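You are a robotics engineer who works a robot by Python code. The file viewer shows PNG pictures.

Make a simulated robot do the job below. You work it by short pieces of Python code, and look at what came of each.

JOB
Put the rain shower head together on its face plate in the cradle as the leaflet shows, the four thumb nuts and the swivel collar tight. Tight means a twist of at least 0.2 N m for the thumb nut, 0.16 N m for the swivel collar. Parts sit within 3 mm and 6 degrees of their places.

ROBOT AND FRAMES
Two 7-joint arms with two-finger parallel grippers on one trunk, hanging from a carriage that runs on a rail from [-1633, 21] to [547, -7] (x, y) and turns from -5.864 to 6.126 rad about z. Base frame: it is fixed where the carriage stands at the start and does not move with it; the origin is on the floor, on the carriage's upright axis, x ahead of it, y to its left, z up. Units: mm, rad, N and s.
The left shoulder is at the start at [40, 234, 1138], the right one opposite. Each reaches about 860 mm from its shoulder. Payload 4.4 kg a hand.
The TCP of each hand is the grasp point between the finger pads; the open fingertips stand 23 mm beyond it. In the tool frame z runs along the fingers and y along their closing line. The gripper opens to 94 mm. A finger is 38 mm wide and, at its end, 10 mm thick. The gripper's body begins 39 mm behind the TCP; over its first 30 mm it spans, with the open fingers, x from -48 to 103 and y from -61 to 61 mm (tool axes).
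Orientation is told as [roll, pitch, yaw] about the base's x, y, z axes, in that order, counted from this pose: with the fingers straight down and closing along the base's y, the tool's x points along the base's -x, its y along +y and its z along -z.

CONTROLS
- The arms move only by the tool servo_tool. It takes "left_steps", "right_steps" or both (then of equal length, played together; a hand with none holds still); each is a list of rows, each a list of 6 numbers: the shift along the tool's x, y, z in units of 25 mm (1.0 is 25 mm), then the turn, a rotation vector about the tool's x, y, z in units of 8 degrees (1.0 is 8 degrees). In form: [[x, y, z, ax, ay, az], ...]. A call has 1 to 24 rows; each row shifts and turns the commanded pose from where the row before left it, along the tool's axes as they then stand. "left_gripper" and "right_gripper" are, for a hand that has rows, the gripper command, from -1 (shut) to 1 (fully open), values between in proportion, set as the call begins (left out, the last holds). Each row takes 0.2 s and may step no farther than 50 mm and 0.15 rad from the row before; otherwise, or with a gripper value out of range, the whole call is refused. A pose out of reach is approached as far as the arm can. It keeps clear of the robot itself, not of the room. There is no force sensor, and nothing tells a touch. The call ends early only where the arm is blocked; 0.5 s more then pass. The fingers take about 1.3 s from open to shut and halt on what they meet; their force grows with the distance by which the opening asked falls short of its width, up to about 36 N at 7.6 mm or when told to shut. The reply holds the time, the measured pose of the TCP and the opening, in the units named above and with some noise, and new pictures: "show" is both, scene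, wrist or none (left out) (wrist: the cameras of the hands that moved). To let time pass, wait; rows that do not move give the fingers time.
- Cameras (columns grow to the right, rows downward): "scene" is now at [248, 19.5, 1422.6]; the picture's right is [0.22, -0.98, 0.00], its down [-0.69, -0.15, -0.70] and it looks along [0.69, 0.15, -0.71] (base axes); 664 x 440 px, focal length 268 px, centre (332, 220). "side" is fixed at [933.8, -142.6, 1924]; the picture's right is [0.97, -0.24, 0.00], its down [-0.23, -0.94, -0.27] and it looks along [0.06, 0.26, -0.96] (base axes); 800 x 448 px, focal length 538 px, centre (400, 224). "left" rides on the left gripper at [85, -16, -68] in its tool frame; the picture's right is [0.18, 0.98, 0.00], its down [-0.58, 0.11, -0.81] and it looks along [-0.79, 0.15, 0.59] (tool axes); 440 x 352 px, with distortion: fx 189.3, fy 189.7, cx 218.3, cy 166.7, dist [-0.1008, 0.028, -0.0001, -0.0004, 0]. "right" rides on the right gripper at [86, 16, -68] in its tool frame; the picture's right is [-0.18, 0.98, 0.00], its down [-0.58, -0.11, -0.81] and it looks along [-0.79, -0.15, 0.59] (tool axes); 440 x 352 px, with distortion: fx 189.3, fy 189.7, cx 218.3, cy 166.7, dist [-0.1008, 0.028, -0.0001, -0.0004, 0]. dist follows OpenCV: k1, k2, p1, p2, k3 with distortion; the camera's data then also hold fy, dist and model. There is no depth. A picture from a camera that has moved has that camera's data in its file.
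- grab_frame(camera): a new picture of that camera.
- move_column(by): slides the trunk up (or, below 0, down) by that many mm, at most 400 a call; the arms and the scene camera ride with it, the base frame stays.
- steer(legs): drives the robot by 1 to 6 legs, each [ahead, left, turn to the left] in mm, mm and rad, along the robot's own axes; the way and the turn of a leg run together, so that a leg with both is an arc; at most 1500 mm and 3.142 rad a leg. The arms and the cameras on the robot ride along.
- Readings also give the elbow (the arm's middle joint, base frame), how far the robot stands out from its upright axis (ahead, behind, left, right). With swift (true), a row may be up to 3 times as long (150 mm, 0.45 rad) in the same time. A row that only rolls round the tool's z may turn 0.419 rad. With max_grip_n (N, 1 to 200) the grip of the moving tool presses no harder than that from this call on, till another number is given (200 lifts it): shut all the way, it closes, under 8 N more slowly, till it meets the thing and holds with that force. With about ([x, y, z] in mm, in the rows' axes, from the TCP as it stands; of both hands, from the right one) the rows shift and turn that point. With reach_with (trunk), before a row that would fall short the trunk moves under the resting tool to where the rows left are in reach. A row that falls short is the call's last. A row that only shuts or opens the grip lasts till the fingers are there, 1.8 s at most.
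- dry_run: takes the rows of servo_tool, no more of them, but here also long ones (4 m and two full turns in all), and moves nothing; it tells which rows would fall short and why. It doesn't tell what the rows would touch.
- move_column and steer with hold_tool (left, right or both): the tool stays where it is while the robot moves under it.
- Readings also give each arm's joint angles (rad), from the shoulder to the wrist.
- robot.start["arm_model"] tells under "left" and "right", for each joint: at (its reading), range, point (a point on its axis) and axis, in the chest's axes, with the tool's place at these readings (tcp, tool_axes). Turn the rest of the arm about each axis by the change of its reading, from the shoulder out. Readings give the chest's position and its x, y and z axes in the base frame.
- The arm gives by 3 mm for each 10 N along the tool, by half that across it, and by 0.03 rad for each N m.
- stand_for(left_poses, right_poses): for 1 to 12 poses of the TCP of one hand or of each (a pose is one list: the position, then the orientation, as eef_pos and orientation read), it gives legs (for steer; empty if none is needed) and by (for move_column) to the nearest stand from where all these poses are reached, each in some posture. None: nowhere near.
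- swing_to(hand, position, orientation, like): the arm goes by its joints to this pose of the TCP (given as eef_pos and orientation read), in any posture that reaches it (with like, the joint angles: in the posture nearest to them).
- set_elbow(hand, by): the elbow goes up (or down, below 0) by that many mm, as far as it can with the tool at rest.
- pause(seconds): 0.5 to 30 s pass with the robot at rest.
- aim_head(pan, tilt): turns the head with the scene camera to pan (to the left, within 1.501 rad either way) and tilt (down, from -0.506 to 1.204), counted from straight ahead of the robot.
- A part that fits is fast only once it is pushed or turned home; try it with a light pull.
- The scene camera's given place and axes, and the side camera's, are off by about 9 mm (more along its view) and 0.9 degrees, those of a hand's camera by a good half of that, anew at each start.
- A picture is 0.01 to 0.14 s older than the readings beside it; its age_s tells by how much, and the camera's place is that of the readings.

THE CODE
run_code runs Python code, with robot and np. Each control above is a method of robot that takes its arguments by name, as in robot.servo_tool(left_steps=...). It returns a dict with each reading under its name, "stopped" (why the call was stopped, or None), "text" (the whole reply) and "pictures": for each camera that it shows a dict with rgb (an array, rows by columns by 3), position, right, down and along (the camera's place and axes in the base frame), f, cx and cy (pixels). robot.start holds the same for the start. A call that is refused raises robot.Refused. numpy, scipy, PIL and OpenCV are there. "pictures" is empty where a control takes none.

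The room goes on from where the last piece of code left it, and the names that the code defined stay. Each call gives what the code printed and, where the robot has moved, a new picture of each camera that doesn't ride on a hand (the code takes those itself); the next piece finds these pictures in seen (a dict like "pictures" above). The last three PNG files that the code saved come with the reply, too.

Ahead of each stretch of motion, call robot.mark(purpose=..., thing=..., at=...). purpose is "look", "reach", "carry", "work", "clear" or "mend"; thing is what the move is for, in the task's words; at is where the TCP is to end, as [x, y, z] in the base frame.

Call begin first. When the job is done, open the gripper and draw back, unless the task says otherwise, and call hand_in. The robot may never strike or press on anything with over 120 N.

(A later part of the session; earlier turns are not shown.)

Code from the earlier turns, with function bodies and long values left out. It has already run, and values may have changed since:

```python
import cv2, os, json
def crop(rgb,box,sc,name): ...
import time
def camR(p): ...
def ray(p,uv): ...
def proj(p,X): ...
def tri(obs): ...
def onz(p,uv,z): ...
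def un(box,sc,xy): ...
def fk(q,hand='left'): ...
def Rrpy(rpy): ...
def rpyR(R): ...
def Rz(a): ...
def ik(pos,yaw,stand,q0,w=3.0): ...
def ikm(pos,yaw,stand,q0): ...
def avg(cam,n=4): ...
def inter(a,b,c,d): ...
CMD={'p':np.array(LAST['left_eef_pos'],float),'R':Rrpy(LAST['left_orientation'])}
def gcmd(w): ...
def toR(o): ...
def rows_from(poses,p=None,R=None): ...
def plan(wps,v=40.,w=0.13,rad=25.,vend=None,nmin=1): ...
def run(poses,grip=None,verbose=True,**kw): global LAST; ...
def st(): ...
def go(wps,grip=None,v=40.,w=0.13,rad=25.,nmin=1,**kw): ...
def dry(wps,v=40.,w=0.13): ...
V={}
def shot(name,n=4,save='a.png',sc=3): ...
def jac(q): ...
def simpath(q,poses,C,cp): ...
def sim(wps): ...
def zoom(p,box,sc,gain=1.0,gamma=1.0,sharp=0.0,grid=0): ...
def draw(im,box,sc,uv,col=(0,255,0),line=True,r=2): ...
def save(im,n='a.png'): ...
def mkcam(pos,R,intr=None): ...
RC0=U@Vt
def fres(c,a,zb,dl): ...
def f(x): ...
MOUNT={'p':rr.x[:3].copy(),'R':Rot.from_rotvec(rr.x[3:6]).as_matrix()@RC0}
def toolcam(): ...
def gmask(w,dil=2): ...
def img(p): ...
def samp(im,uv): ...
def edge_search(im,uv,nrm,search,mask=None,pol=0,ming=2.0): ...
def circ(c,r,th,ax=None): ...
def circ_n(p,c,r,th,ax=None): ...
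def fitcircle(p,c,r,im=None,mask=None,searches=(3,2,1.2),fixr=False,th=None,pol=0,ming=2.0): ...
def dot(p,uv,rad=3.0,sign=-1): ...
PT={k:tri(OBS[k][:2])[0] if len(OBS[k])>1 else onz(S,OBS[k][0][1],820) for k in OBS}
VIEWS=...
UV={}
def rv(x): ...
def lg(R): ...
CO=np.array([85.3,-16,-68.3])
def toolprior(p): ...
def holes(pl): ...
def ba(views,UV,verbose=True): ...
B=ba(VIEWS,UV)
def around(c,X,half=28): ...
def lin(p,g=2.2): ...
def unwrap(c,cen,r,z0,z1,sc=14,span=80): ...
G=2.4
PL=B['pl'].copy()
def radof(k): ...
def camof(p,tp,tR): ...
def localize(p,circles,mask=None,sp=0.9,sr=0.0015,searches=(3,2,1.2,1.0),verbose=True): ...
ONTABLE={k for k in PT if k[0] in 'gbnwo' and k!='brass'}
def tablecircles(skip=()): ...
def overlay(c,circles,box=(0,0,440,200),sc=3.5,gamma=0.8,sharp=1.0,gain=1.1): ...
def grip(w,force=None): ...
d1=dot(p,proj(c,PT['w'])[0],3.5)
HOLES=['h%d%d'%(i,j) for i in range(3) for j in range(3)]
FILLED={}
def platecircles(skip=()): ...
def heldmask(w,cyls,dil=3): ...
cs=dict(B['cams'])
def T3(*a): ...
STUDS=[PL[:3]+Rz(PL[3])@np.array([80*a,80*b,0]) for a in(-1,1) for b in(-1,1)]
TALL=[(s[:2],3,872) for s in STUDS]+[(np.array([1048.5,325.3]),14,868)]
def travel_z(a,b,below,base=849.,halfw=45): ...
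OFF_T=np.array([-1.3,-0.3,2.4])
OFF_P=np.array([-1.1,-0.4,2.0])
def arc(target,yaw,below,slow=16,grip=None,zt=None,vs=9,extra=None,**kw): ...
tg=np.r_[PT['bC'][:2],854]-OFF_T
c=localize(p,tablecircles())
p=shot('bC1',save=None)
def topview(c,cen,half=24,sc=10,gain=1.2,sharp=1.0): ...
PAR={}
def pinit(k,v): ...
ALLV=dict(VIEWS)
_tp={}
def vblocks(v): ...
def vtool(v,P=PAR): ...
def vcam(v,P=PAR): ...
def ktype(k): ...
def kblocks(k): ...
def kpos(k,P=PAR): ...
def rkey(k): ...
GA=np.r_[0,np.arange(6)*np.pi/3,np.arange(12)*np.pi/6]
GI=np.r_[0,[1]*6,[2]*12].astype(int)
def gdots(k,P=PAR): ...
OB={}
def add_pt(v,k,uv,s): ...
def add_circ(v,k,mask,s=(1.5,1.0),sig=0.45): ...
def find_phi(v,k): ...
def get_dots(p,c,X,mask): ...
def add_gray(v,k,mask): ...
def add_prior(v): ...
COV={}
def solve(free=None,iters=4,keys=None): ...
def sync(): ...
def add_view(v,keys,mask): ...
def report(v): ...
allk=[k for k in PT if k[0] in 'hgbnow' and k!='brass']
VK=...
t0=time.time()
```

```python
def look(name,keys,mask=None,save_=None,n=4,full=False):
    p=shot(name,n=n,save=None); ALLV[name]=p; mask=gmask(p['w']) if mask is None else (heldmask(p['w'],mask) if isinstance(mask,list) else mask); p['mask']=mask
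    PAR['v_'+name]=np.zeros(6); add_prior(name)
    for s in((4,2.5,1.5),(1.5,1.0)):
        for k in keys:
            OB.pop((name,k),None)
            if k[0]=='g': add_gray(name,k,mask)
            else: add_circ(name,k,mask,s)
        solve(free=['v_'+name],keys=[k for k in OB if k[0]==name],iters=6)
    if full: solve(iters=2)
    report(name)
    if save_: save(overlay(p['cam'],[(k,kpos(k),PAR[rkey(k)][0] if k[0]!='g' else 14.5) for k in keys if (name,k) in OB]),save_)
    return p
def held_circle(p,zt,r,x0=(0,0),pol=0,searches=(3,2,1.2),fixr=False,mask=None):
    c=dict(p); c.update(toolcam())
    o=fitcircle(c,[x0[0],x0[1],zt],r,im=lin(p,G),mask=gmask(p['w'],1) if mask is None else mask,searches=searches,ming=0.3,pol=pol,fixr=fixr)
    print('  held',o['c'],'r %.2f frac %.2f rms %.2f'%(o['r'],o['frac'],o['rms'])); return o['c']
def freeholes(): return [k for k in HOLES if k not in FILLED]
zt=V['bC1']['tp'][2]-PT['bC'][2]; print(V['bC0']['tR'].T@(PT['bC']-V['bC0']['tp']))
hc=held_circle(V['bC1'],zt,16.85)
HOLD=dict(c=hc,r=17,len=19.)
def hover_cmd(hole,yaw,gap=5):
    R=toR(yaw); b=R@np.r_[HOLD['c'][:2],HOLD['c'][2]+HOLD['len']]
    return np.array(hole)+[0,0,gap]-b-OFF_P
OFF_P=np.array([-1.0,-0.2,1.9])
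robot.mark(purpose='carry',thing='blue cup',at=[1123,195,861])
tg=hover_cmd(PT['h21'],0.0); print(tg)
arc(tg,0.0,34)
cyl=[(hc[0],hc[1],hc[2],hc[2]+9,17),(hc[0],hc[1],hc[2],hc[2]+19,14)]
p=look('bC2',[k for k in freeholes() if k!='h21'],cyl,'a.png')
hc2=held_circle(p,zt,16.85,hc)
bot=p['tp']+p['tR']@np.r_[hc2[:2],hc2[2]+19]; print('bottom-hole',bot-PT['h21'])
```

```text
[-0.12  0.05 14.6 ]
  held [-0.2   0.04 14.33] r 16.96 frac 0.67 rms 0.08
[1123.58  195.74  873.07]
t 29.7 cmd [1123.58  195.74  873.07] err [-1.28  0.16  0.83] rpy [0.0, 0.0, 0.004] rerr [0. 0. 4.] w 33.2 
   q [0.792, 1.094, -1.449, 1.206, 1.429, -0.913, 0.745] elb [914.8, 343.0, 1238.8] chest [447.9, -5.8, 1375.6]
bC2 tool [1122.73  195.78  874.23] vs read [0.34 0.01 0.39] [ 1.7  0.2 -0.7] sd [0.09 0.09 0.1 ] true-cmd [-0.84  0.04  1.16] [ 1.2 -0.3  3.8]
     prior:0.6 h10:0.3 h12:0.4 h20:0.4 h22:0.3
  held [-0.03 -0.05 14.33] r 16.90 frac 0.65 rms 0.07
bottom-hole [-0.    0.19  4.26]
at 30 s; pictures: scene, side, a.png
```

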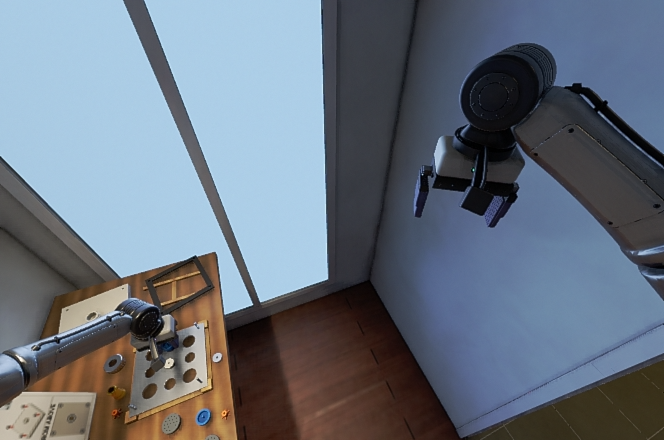

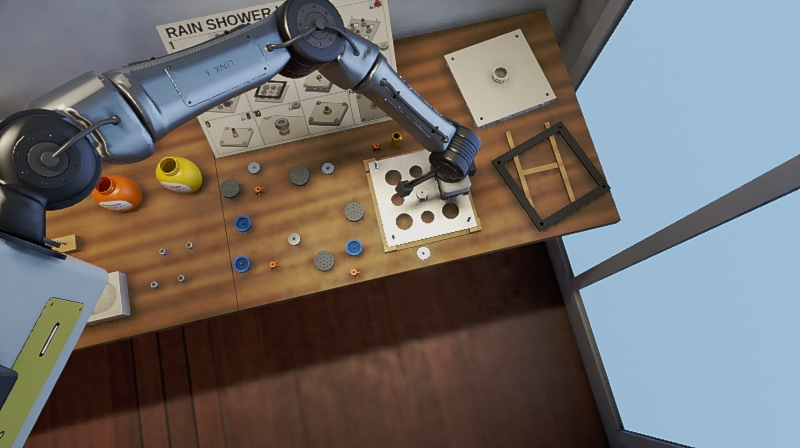

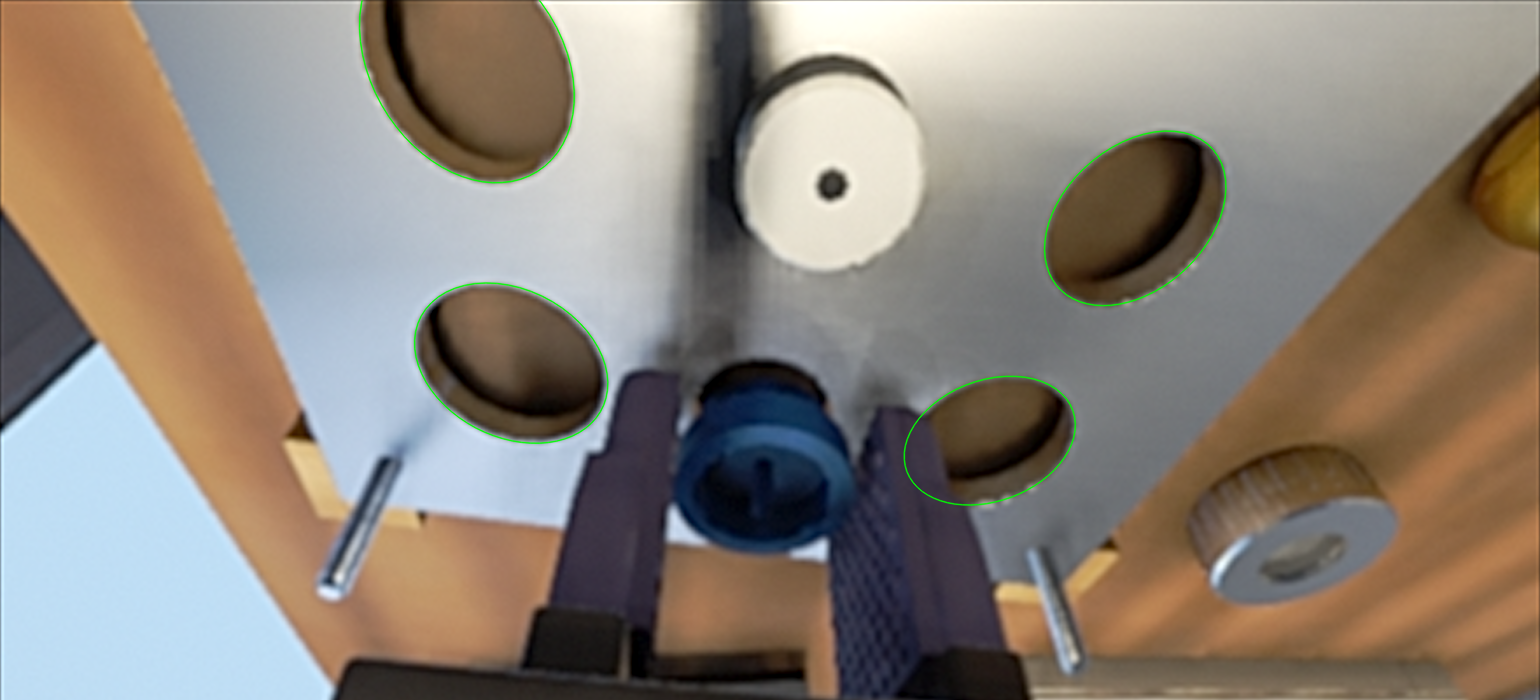

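```python
def lower(dxy,dz,v=5,**kw):
    return go([(CMD['p']+[dxy[0],dxy[1],-0.25*dz],None),(CMD['p']+[dxy[0],dxy[1],-dz],None)],v=v,rad=1,**kw)
lower((-0.2,-0.1),14.8)
p=look('bC3',[k for k in freeholes() if k!='h21'],cyl)
hc2=held_circle(p,zt,16.85,hc); print('top-hole',p['tp']+p['tR']@hc2-PT['h21'])
d=dot(V['bC2'],proj(V['bC2']['cam'],PT['h11']+[0,0,12])[0],6); d6=dot(V['w6'],d1,3.5); print('white',tri([(V['bC2']['cam'],d),(vcam('w6'),d6)]),PT['h11'])
save(zoom(p,(150,90,290,190),9,1.3,0.7,1.0))
```

```text
t 30.9 cmd [1123.38  195.64  858.27] err [-1.48  0.46  1.73] rpy [0.0, 0.0, 0.004] rerr [0. 0. 4.] w 33.2 
   q [0.775, 1.068, -1.445, 1.162, 1.436, -0.894, 0.724] elb [912.5, 336.3, 1228.7] chest [447.9, -5.8, 1375.7]
bC3 tool [1122.51  196.    861.  ] vs read [ 0.78 -0.48  0.57] [ 0.9  0.9 -0.3] sd [0.07 0.07 0.08] true-cmd [-0.87  0.36  2.73] [ 0.5 -0.1  4.1]
     prior:0.6 h10:0.4 h12:0.5 h20:0.4 h22:0.3
  held [-0.05 -0.03 14.33] r 16.85 frac 0.65 rms 0.02
top-hole [-0.22  0.39 10.03]
white (array([1071.46,  195.69,  848.6 ]), [0.1, 0.1]) [1070.78  196.23  836.64]
at 31 s; pictures: scene, side, a.png
```

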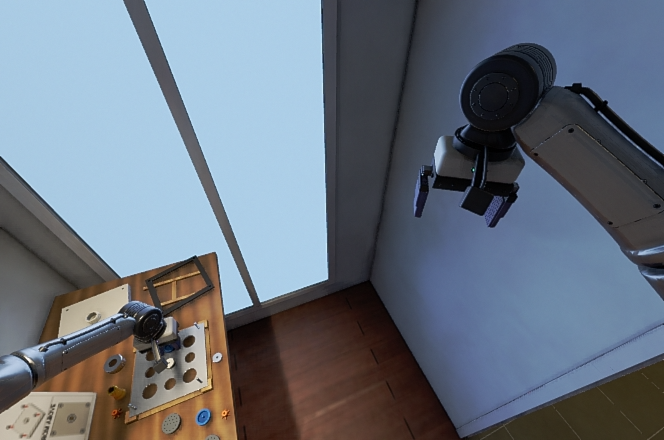

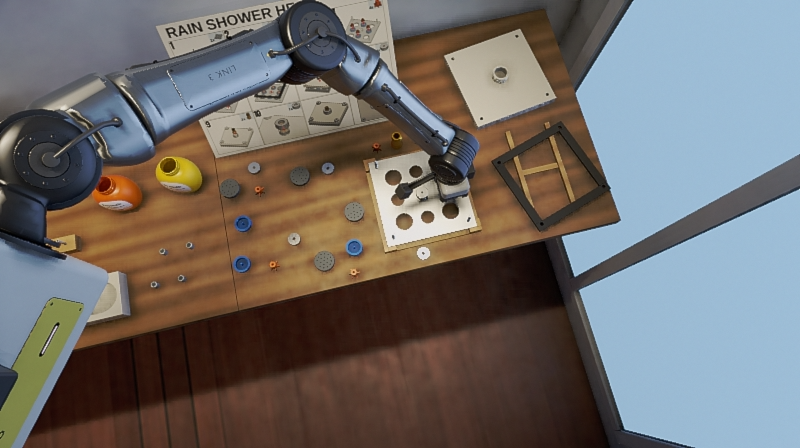

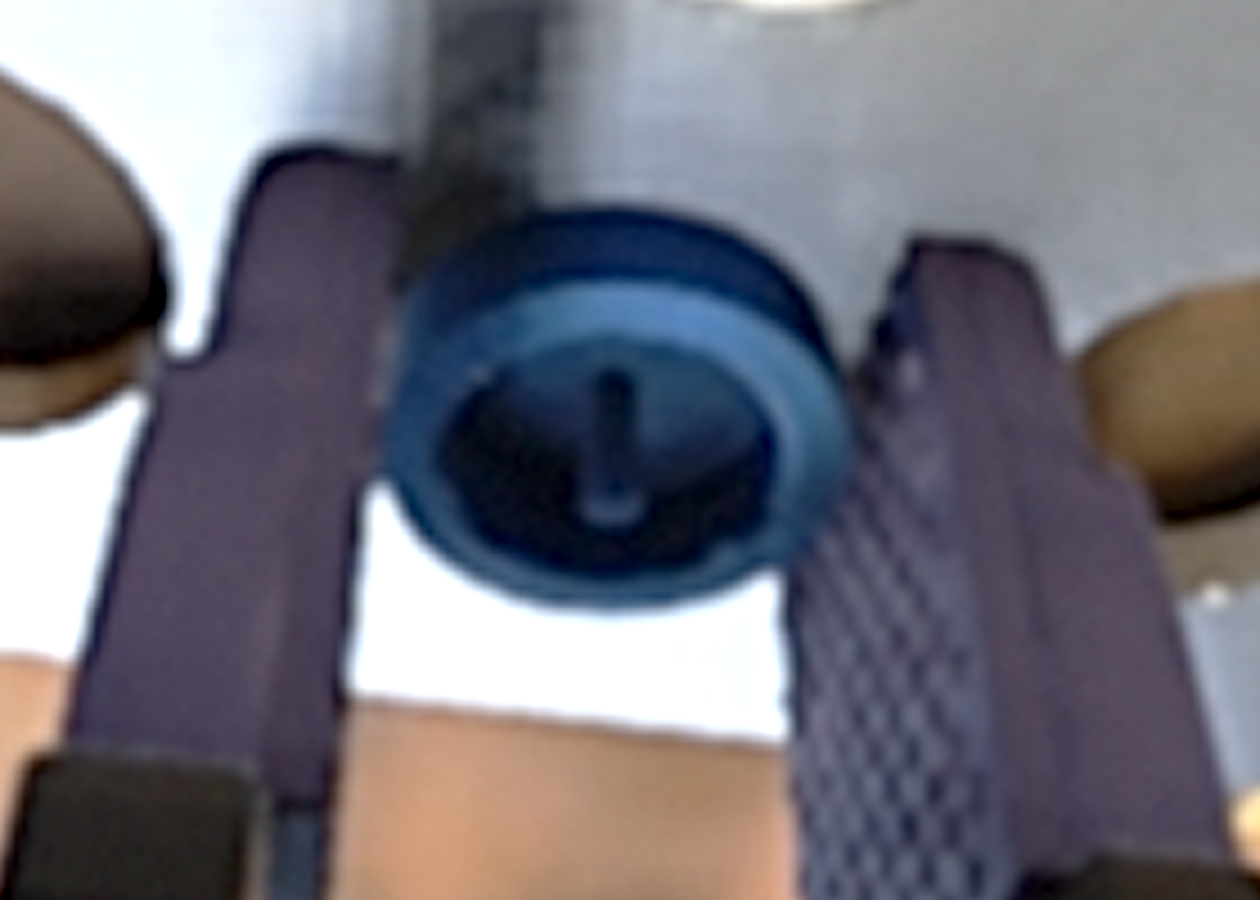

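```python
robot.mark(purpose='clear',thing='blue cup',at=[1123,195,900])
grip(48,200)
p=look('bC4',[k for k in freeholes() if k!='h21'],cyl); c=p['cam']
o=fitcircle(c,PT['h21']+[0,0,8],16.85,im=lin(p,G),mask=gmask(p['w']),ming=0.3); print(o['c']-PT['h21'],o['r'],o['rms'])
save(np.hstack([zoom(p,(175,100,265,170),8,1.3,0.7,1.0),unwrap(c,PT['h21'],17,820,860)]))
FILLED['h21']='bC'; ONTABLE.discard('bC')
```

```text
t 31.7 cmd [1123.38  195.64  858.27] err [0.52 0.66 3.03] rpy [0.0, 0.0, 0.004] rerr [0. 0. 4.] w 48.1 
   q [0.775, 1.066, -1.445, 1.161, 1.436, -0.894, 0.724] elb [912.5, 336.3, 1228.7] chest [448.2, -6.0, 1375.6]
bC4 tool [1123.11  194.87  860.99] vs read [-0.29 -0.89 -0.86] [ 1.3  0.4 -2.1] sd [0.07 0.09 0.1 ] true-cmd [-0.27 -0.77  2.72] [ 0.5 -0.4  3.1]
     prior:0.9 h10:0.5 h12:0.3 h22:0.3
[0.9  0.33 8.  ] 17.231781194495845 0.06847830694648473
at 32 s; pictures: scene, side, a.png
```

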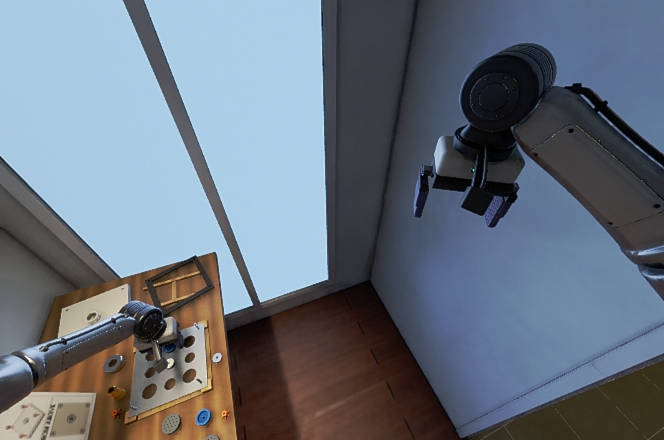

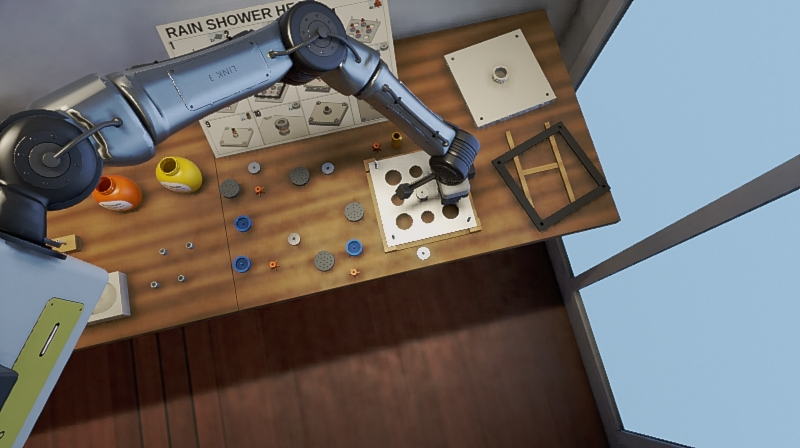

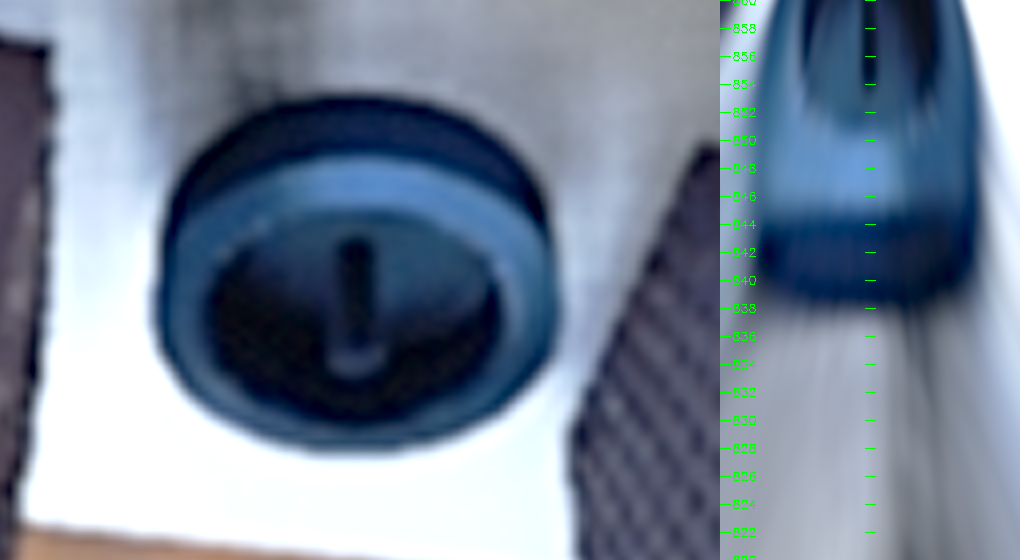

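```python
SPEC=dict(b=dict(open=48,zg=855.3,r=16.85,len=19.,body=14,rel=862.3),g=dict(open=54,zg=855.3,r=21,len=19.,body=18,rel=862.3))
NAME=dict(b='blue cup',g='grey nozzle disc',o='orange rotor',n='thumb nut')
OFF_T=np.array([-1.35,0.0,2.1])
def tablekeys(skip=()): return [k for k in sorted(ONTABLE) if k not in skip]
def reach(k,yaw=0.0,off=None,**kw):
    s=SPEC[k[0]]; robot.mark(purpose='reach',thing=NAME[k[0]],at=[float(round(x)) for x in np.r_[PT[k][:2],s['zg']]])
    arc(np.r_[PT[k][:2],s['zg']]-(OFF_T if off is None else off),yaw,23,grip=s['open'],**kw)
    p=look(k+'0',tablekeys(),save_='a.png',full=True); t=p['tR'].T@(PT[k]-p['tp']); print('part in tool',t); return t
def pick_blue(k):
    s=SPEC['b']; grip(0,15); ONTABLE.discard(k)
    p=look(k+'1',tablekeys(),[(0,0,14,34,17)]); zt=(p['tp'][2]*0.5+V[k+'0']['tp'][2]*0.5)-0.1-PT[k][2]
    hc=held_circle(p,zt,s['r']); assert abs(p['w']-33.2)<1.5 and np.abs(hc[:2]).max()<2.5
    HOLD.clear(); HOLD.update(c=hc,k=k,**s); HOLD['cyl']=[(hc[0],hc[1],hc[2],hc[2]+9,17),(hc[0],hc[1],hc[2],hc[2]+19,14)]
def carry_blue(h,yaw=0.0):
    k=HOLD['k']; robot.mark(purpose='carry',thing=NAME[k[0]],at=[float(round(x)) for x in np.r_[PT[h][:2],HOLD['rel']]])
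    arc(hover_cmd(PT[h],yaw,6),yaw,36)
    p=look(k+'2',[q for q in freeholes() if q!=h],HOLD['cyl'],'b.png',full=True)
    hc=held_circle(p,HOLD['c'][2],HOLD['r'],HOLD['c']); hc=(hc+HOLD['c'])/2
    e=p['tp']+p['tR']@np.r_[hc[:2],hc[2]+HOLD['len']]-PT[h]; print('bottom-hole',e); HOLD['e']=e; HOLD['z']=p['tp'][2]; return e
def insert_blue(h):
    k=HOLD['k']; e=HOLD['e']; assert np.abs(e[:2]).max()<2.5
    lower(-e[:2],HOLD['z']-HOLD['rel']+0.9)
    p=look(k+'3',[q for q in freeholes() if q!=h],HOLD['cyl']); hc=held_circle(p,HOLD['c'][2],HOLD['r'],HOLD['c']); t=p['tp']+p['tR']@hc-PT[h]; print('top-hole',t)
    assert np.abs(hc-HOLD['c']).max()<0.8 and t[2]<11.5
    robot.mark(purpose='clear',thing=NAME[k[0]],at=[float(round(x)) for x in np.r_[PT[h][:2],900]])
    grip(48,200); FILLED[h]=k
    p=look(k+'4',freeholes(),HOLD['cyl']); c=p['cam']
    o=fitcircle(c,PT[h]+[0,0,8.9],16.85,im=lin(p,G),mask=gmask(p['w']),ming=0.3); print('seated',o['c']-PT[h],o['r'],o['rms'])
    save(zoom(p,(130,60,310,190),6,1.3,0.7,1.0),'c.png')
t=reach('bD'); assert np.abs(t[:2]).max()<2.5
pick_blue('bD'); carry_blue('h12')
```

```text
t 34.9 cmd [907.82 118.75 853.2 ] err [-1.92  1.45  2.5 ] rpy [0.0, 0.0, 0.004] rerr [0. 0. 4.] w 48.3 
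   q [0.641, 1.134, -1.573, 1.878, 0.833, -0.939, 1.604] elb [887.2, 371.4, 1227.9] chest [448.0, -5.8, 1376.1]
bD0 tool [906.44 119.1  855.8 ] vs read [ 0.55 -0.64  0.18] [-1.5 -1.1 -0.2] sd [0.29 0.28 0.28] true-cmd [-1.38  0.34  2.6 ] [-2.  -1.4  3.8]
     prior:0.7 bD:0.3 gC:0.3 gD:0.7 oC:0.3
part in tool [ 0.05 -0.27 16.84]
t 36.3 cmd [907.82 118.75 853.2 ] err [-2.02  1.45  2.3 ] rpy [0.0, 0.0, 0.004] rerr [0. 0. 4.] w 32.8 
   q [0.641, 1.134, -1.573, 1.878, 0.833, -0.939, 1.604] elb [887.2, 371.4, 1227.9] chest [447.9, -5.8, 1376.1]
bD1 tool [906.27 119.03 855.56] vs read [ 0.48 -0.71  0.14] [-1.5 -0.8 -0.3] sd [0.04 0.04 0.08] true-cmd [-1.55  0.28  2.36] [-2.  -1.2  3.8]
     prior:0.6 gC:0.3 gD:0.7 oC:0.3
  held [-0.25  0.04 16.61] r 17.05 frac 0.63 rms 0.13
t 39.3 cmd [1070.72  144.55  876.29] err [ 0.38 -0.45 -0.49] rpy [0.0, 0.0, 0.004] rerr [0. 0. 4.] w 32.7 
   q [0.791, 1.105, -1.48, 1.442, 1.265, -0.93, 1.03] elb [911.7, 347.2, 1238.8] chest [447.8, -6.2, 1378.3]
bD2 tool [1070.11  144.58  877.23] vs read [-0.07  0.64  0.39] [ 0.3 -0.7 -0.3] sd [0.27 0.27 0.3 ] true-cmd [-0.61  0.02  0.95] [ 0.1 -2.3  3.5]
     prior:0.4 h00:0.4 h01:0.3 h02:0.3 h10:0.4 h20:0.4
  held [ 0.05 -0.03 16.61] r 16.83 frac 0.63 rms 0.12
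bottom-hole [0.35 0.23 5.11]
at 39 s; pictures: scene, side, a.png, b.png
```

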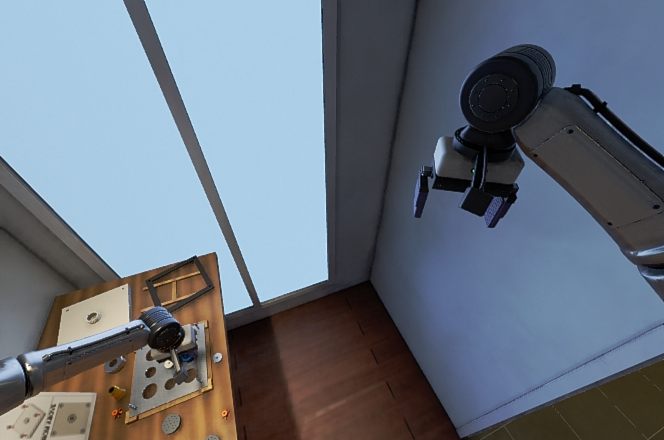

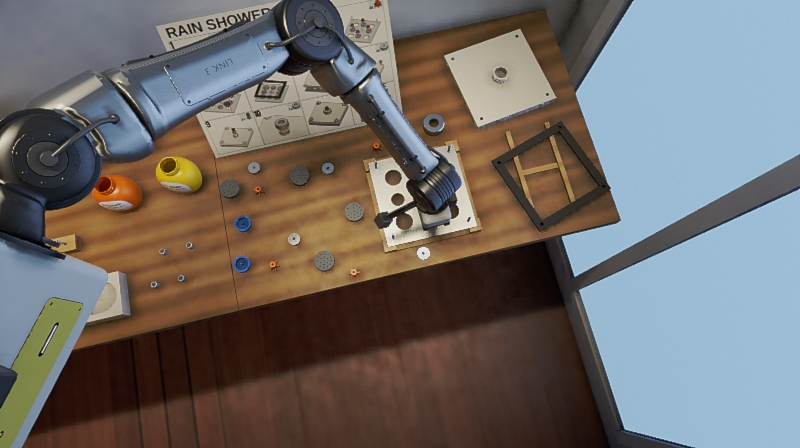

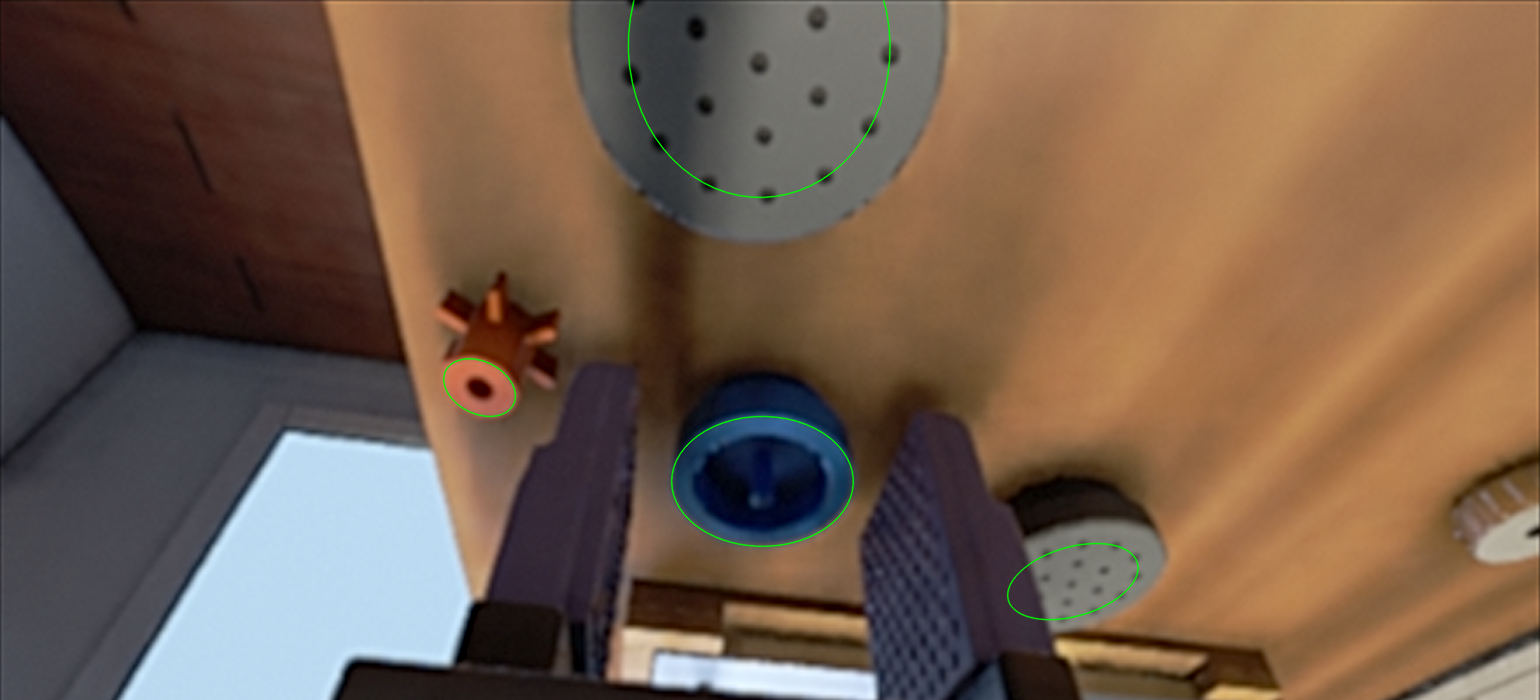

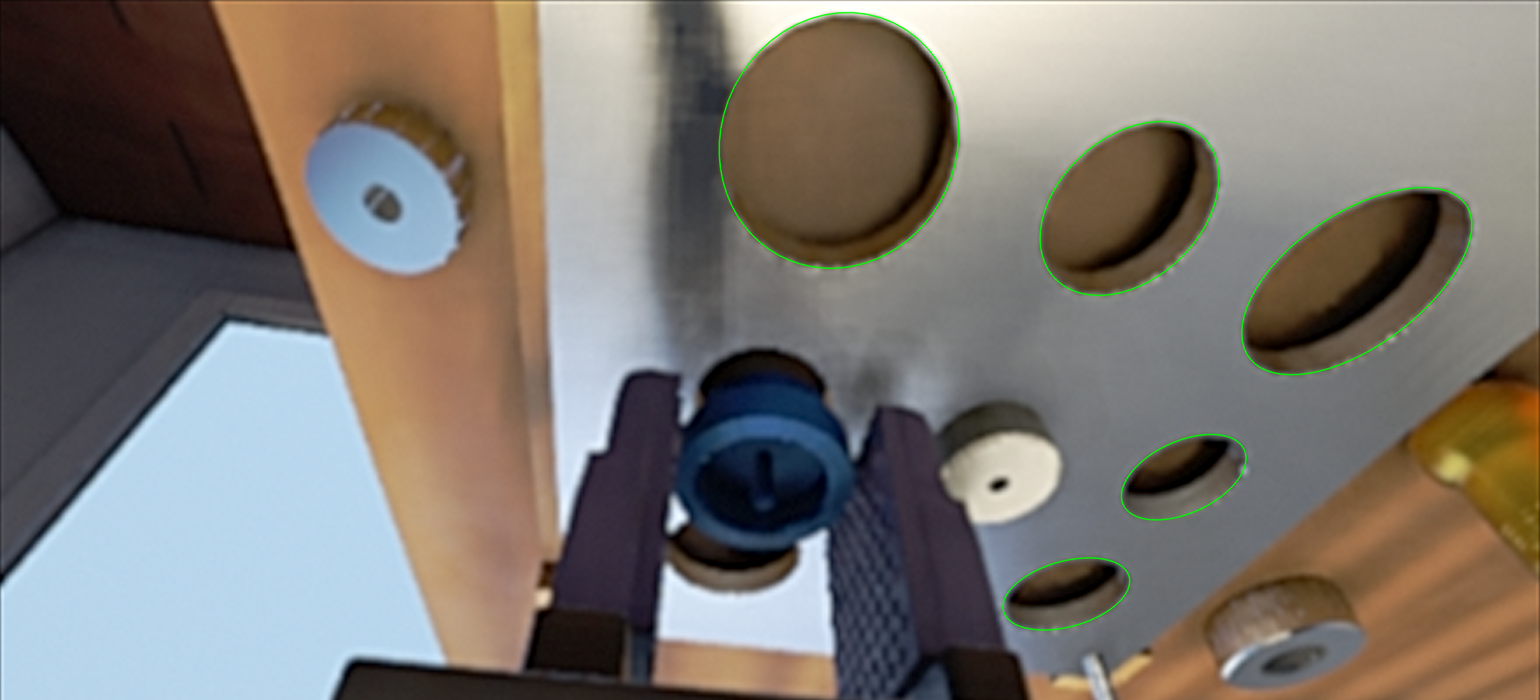

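```python
insert_blue('h12')
t=reach('bA'); assert np.abs(t[:2]).max()<2.5
pick_blue('bA'); carry_blue('h10')
```

```text
t 40.6 cmd [1070.37  144.33  860.45] err [-1.07 -0.43  2.95] rpy [0.0, 0.0, 0.004] rerr [0. 0. 4.] w 32.7 
   q [0.771, 1.077, -1.48, 1.4, 1.264, -0.908, 1.019] elb [911.3, 340.6, 1231.9] chest [447.9, -6.1, 1378.4]
bD3 tool [1069.51  144.32  862.06] vs read [ 0.14  0.81 -0.89] [ 1.6 -0.1  0.4] sd [0.07 0.08 0.13] true-cmd [-0.86 -0.01  1.61] [ 0.4 -2.1  4. ]
     prior:0.8 h00:0.4 h01:0.3 h02:0.3 h10:0.4 h20:0.4 h22:0.3
  held [-0.18  0.05 16.61] r 16.93 frac 0.63 rms 0.04
top-hole [-0.21  0.01  8.94]
t 41.3 cmd [1070.37  144.33  860.45] err [-1.07 -0.33  2.85] rpy [0.0, 0.0, 0.004] rerr [0. 0. 4.] w 47.7 
   q [0.771, 1.077, -1.48, 1.4, 1.264, -0.908, 1.019] elb [911.3, 340.6, 1231.9] chest [447.8, -6.2, 1378.3]
bD4 tool [1069.56  144.47  861.92] vs read [ 0.19  0.87 -0.93] [ 2.  -0.4  1. ] sd [0.07 0.07 0.11] true-cmd [-0.81  0.14  1.47] [ 0.8 -2.4  4.5]
     prior:0.9 h00:0.4 h01:0.4 h02:0.3 h10:0.6 h20:0.5 h22:0.2
seated [-0.3   0.01  8.9 ] 17.010048788673213 0.052668083519436804
t 45.4 cmd [693.73 225.39 853.2 ] err [-0.93  0.11  0.7 ] rpy [0.0, 0.0, 0.004] rerr [0. 0. 4.] w 47.7 
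   q [0.232, 1.237, -1.744, 2.204, 0.082, -0.96, 2.189] elb [834.1, 429.6, 1228.0] chest [447.9, -6.2, 1378.7]
bA0 tool [692.27 225.54 854.72] vs read [-0.51  0.41  1.16] [0.  0.3 0.2] sd [0.39 0.37 0.29] true-cmd [-1.46  0.15  1.52] [-1.  -0.6  3.9]
     prior:0.7 bA:0.3 bB:0.2 nA:0.3 oB:0.3
part in tool [-0.26 -0.09 15.8 ]
t 46.7 cmd [693.73 225.39 853.2 ] err [-1.03  1.41  2.3 ] rpy [0.0, 0.0, 0.004] rerr [0. 0. 4.] w 32.6 
   q [0.23, 1.239, -1.744, 2.208, 0.084, -0.962, 2.187] elb [834.1, 429.6, 1228.0] chest [447.8, -6.2, 1378.7]
bA1 tool [692.29 225.47 855.2 ] vs read [-0.12 -0.23 -0.23] [-0.7  0.4  0.2] sd [0.1  0.14 0.11] true-cmd [-1.44  0.08  2.  ] [-1.  -0.1  3.7]
     prior:0.3 bB:0.3 nA:0.3 oB:0.2
  held [ 0.   -0.05 15.94] r 16.92 frac 0.63 rms 0.08
t 50.6 cmd [1072.19  248.5   875.6 ] err [-1.79  0.7   1.6 ] rpy [0.0, 0.0, 0.004] rerr [0. 0. 4.] w 32.6 
   q [0.712, 1.257, -1.492, 1.407, 1.401, -0.803, 0.815] elb [890.5, 395.6, 1266.7] chest [447.8, -6.2, 1377.9]
bA2 tool [1070.71  248.64  876.39] vs read [-0.28 -0.21 -0.76] [0.2 0.2 0.3] sd [0.25 0.24 0.27] true-cmd [-1.48  0.15  0.79] [-0.9  0.6  4.4]
     prior:0.4 h00:0.3 h01:0.3 h22:0.2
  held [ 0.33 -0.04 15.94] r 16.72 frac 0.62 rms 0.19
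bottom-hole [-0.69  0.3   4.83]
at 51 s; pictures: scene, side, c.png, a.png, b.png
```

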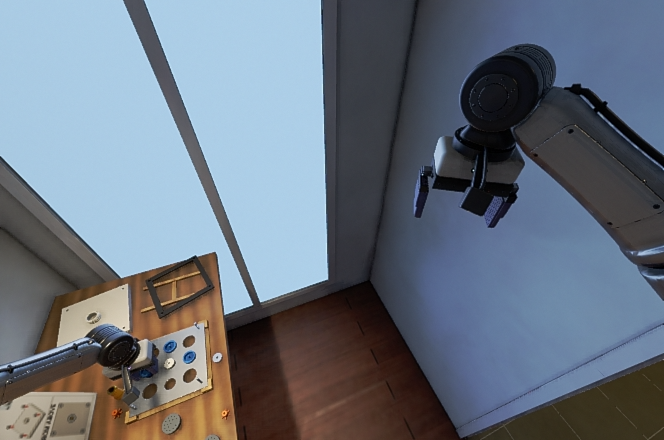

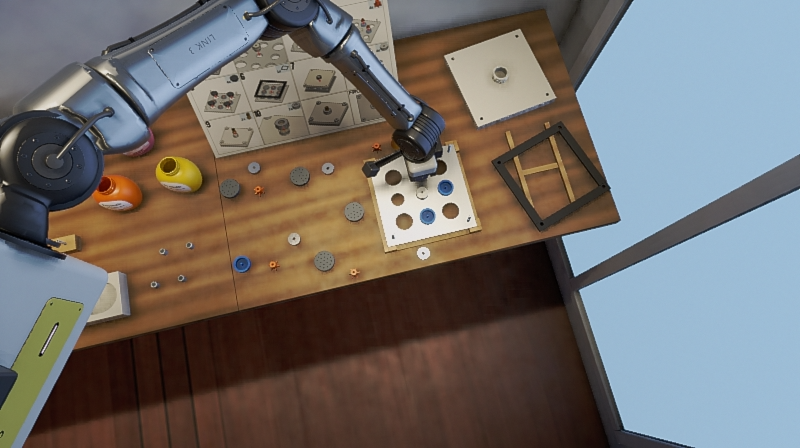

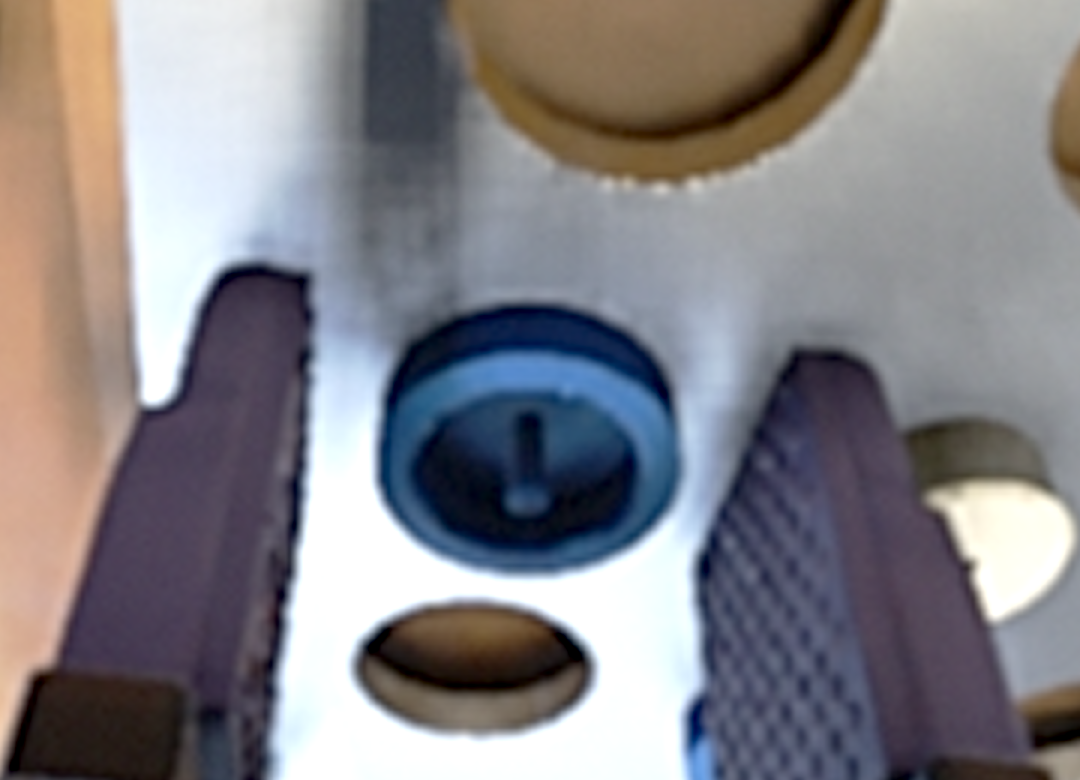

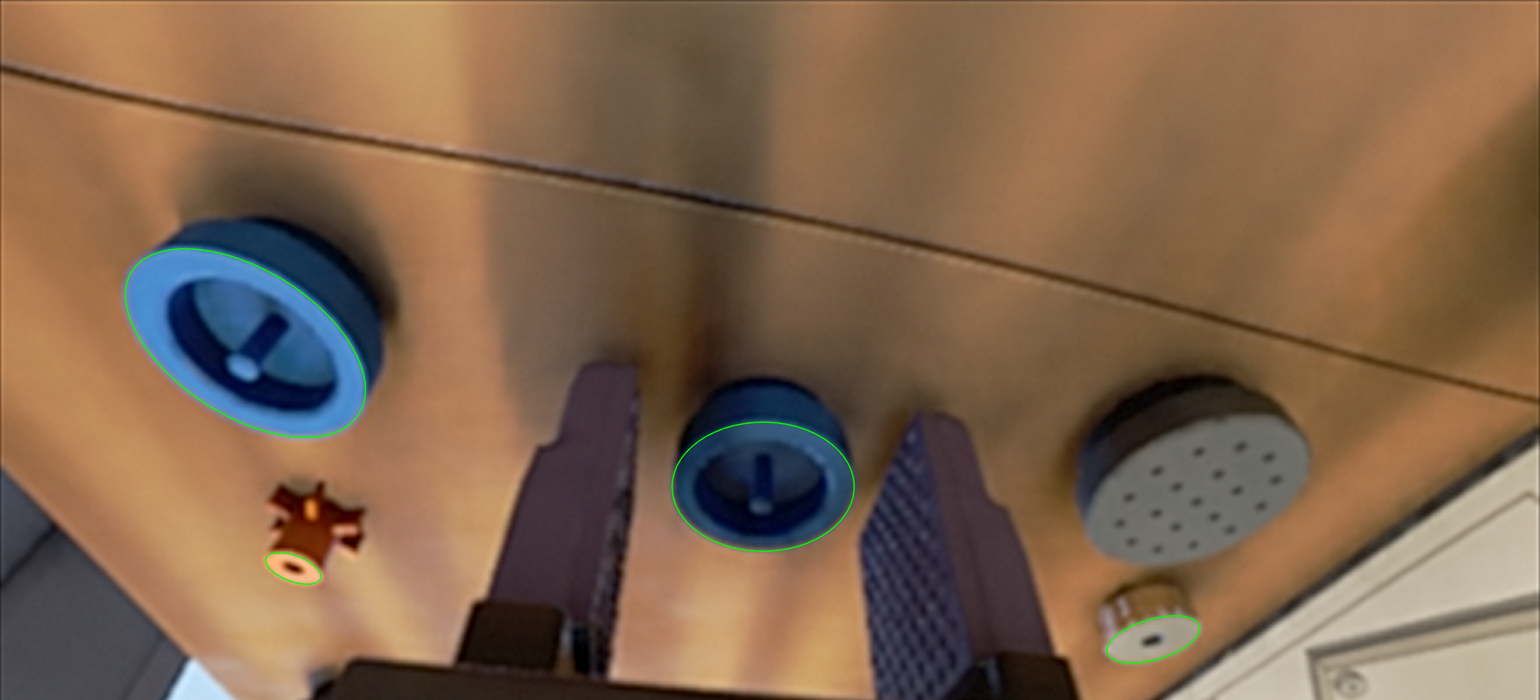

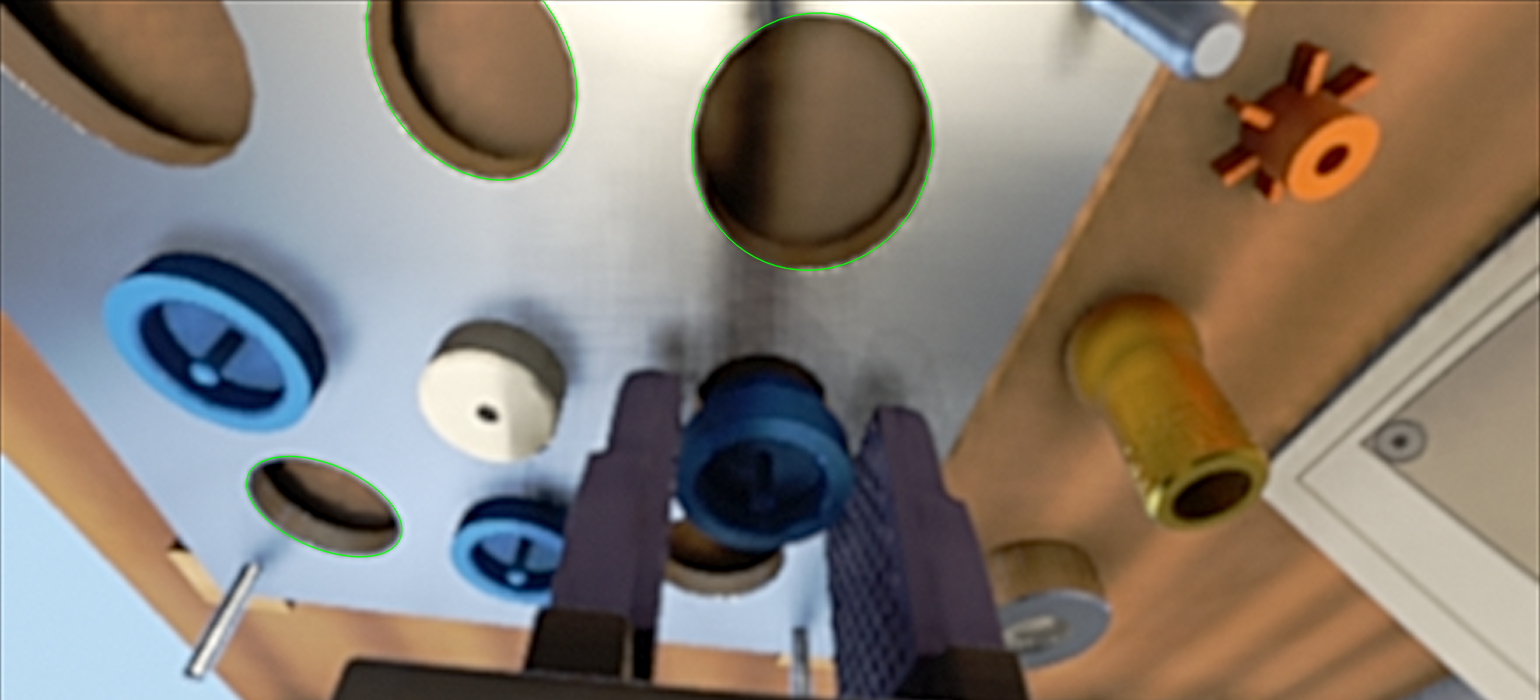

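```python
insert_blue('h10')
find_phi('bA0','gA'); add_gray('bA0','gA',V['bA0']['mask']); solve(iters=3); print(PT['gA'],PAR['phi_gA'])
t=reach('bB'); assert np.abs(t[:2]).max()<2.5
pick_blue('bB'); carry_blue('h01')
```

```text
t 51.9 cmd [1072.88  248.19  860.61] err [-2.98  0.51  4.59] rpy [-0.001, 0.003, 0.004] rerr [-1.  3.  4.] w 32.6 
   q [0.698, 1.232, -1.491, 1.374, 1.408, -0.787, 0.801] elb [891.5, 389.6, 1260.4] chest [447.5, -6.1, 1378.1]
bA3 tool [1069.66  247.58  865.34] vs read [-0.39 -0.6  -0.36] [-0.   0.8  0.7] sd [0.08 0.06 0.13] true-cmd [-3.22 -0.61  4.73] [-2.9  3.1  5. ]
     prior:0.5 h00:0.3 h01:0.4 h20:0.2 h22:0.2
  held [-1.89  1.35 15.94] r 17.94 frac 0.52 rms 0.22
top-hole [ 0.28  0.63 12.76]
Traceback (most recent call last):
  File "code38", line 2, in <module>
    insert_blue('h10')
    ~~~~~~~~~~~^^^^^^^
  File "code36", line 25, in insert_blue
    assert np.abs(hc-HOLD['c']).max()<0.8 and t[2]<11.5
           ^^^^^^^^^^^^^^^^^^^^^^^^^^^^^^^^^^^^^^^^^^^^
AssertionError
at 52 s; pictures: scene, side
```

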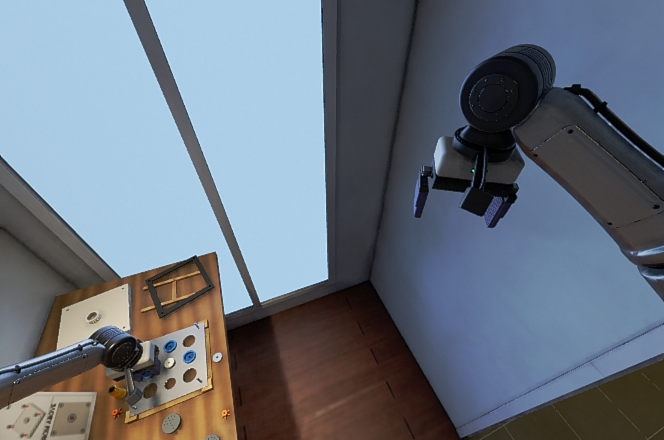

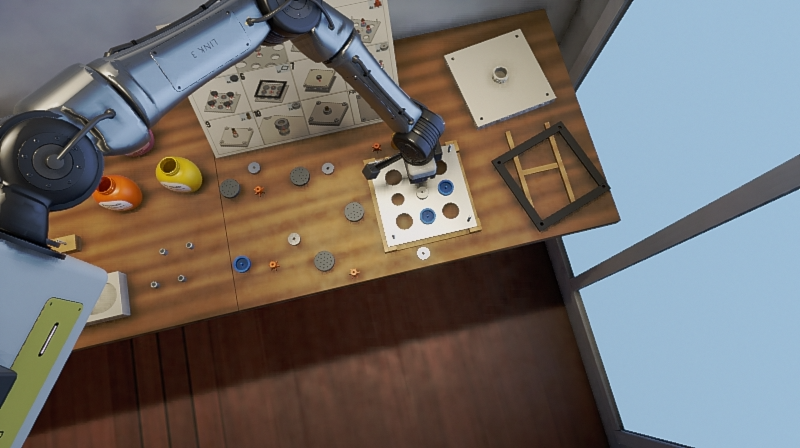

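```python
box=(170,90,270,180)
save(np.hstack([zoom(V['bA2'],box,8,1.6,0.6,1.0),zoom(V['bA3'],box,8,1.6,0.6,1.0)]))
save(overlay(V['bA3']['cam'],[(k,PT[k],radof(k)) for k in HOLES]),'b.png')
```

```text
at 52 s; pictures: a.png, b.png
```

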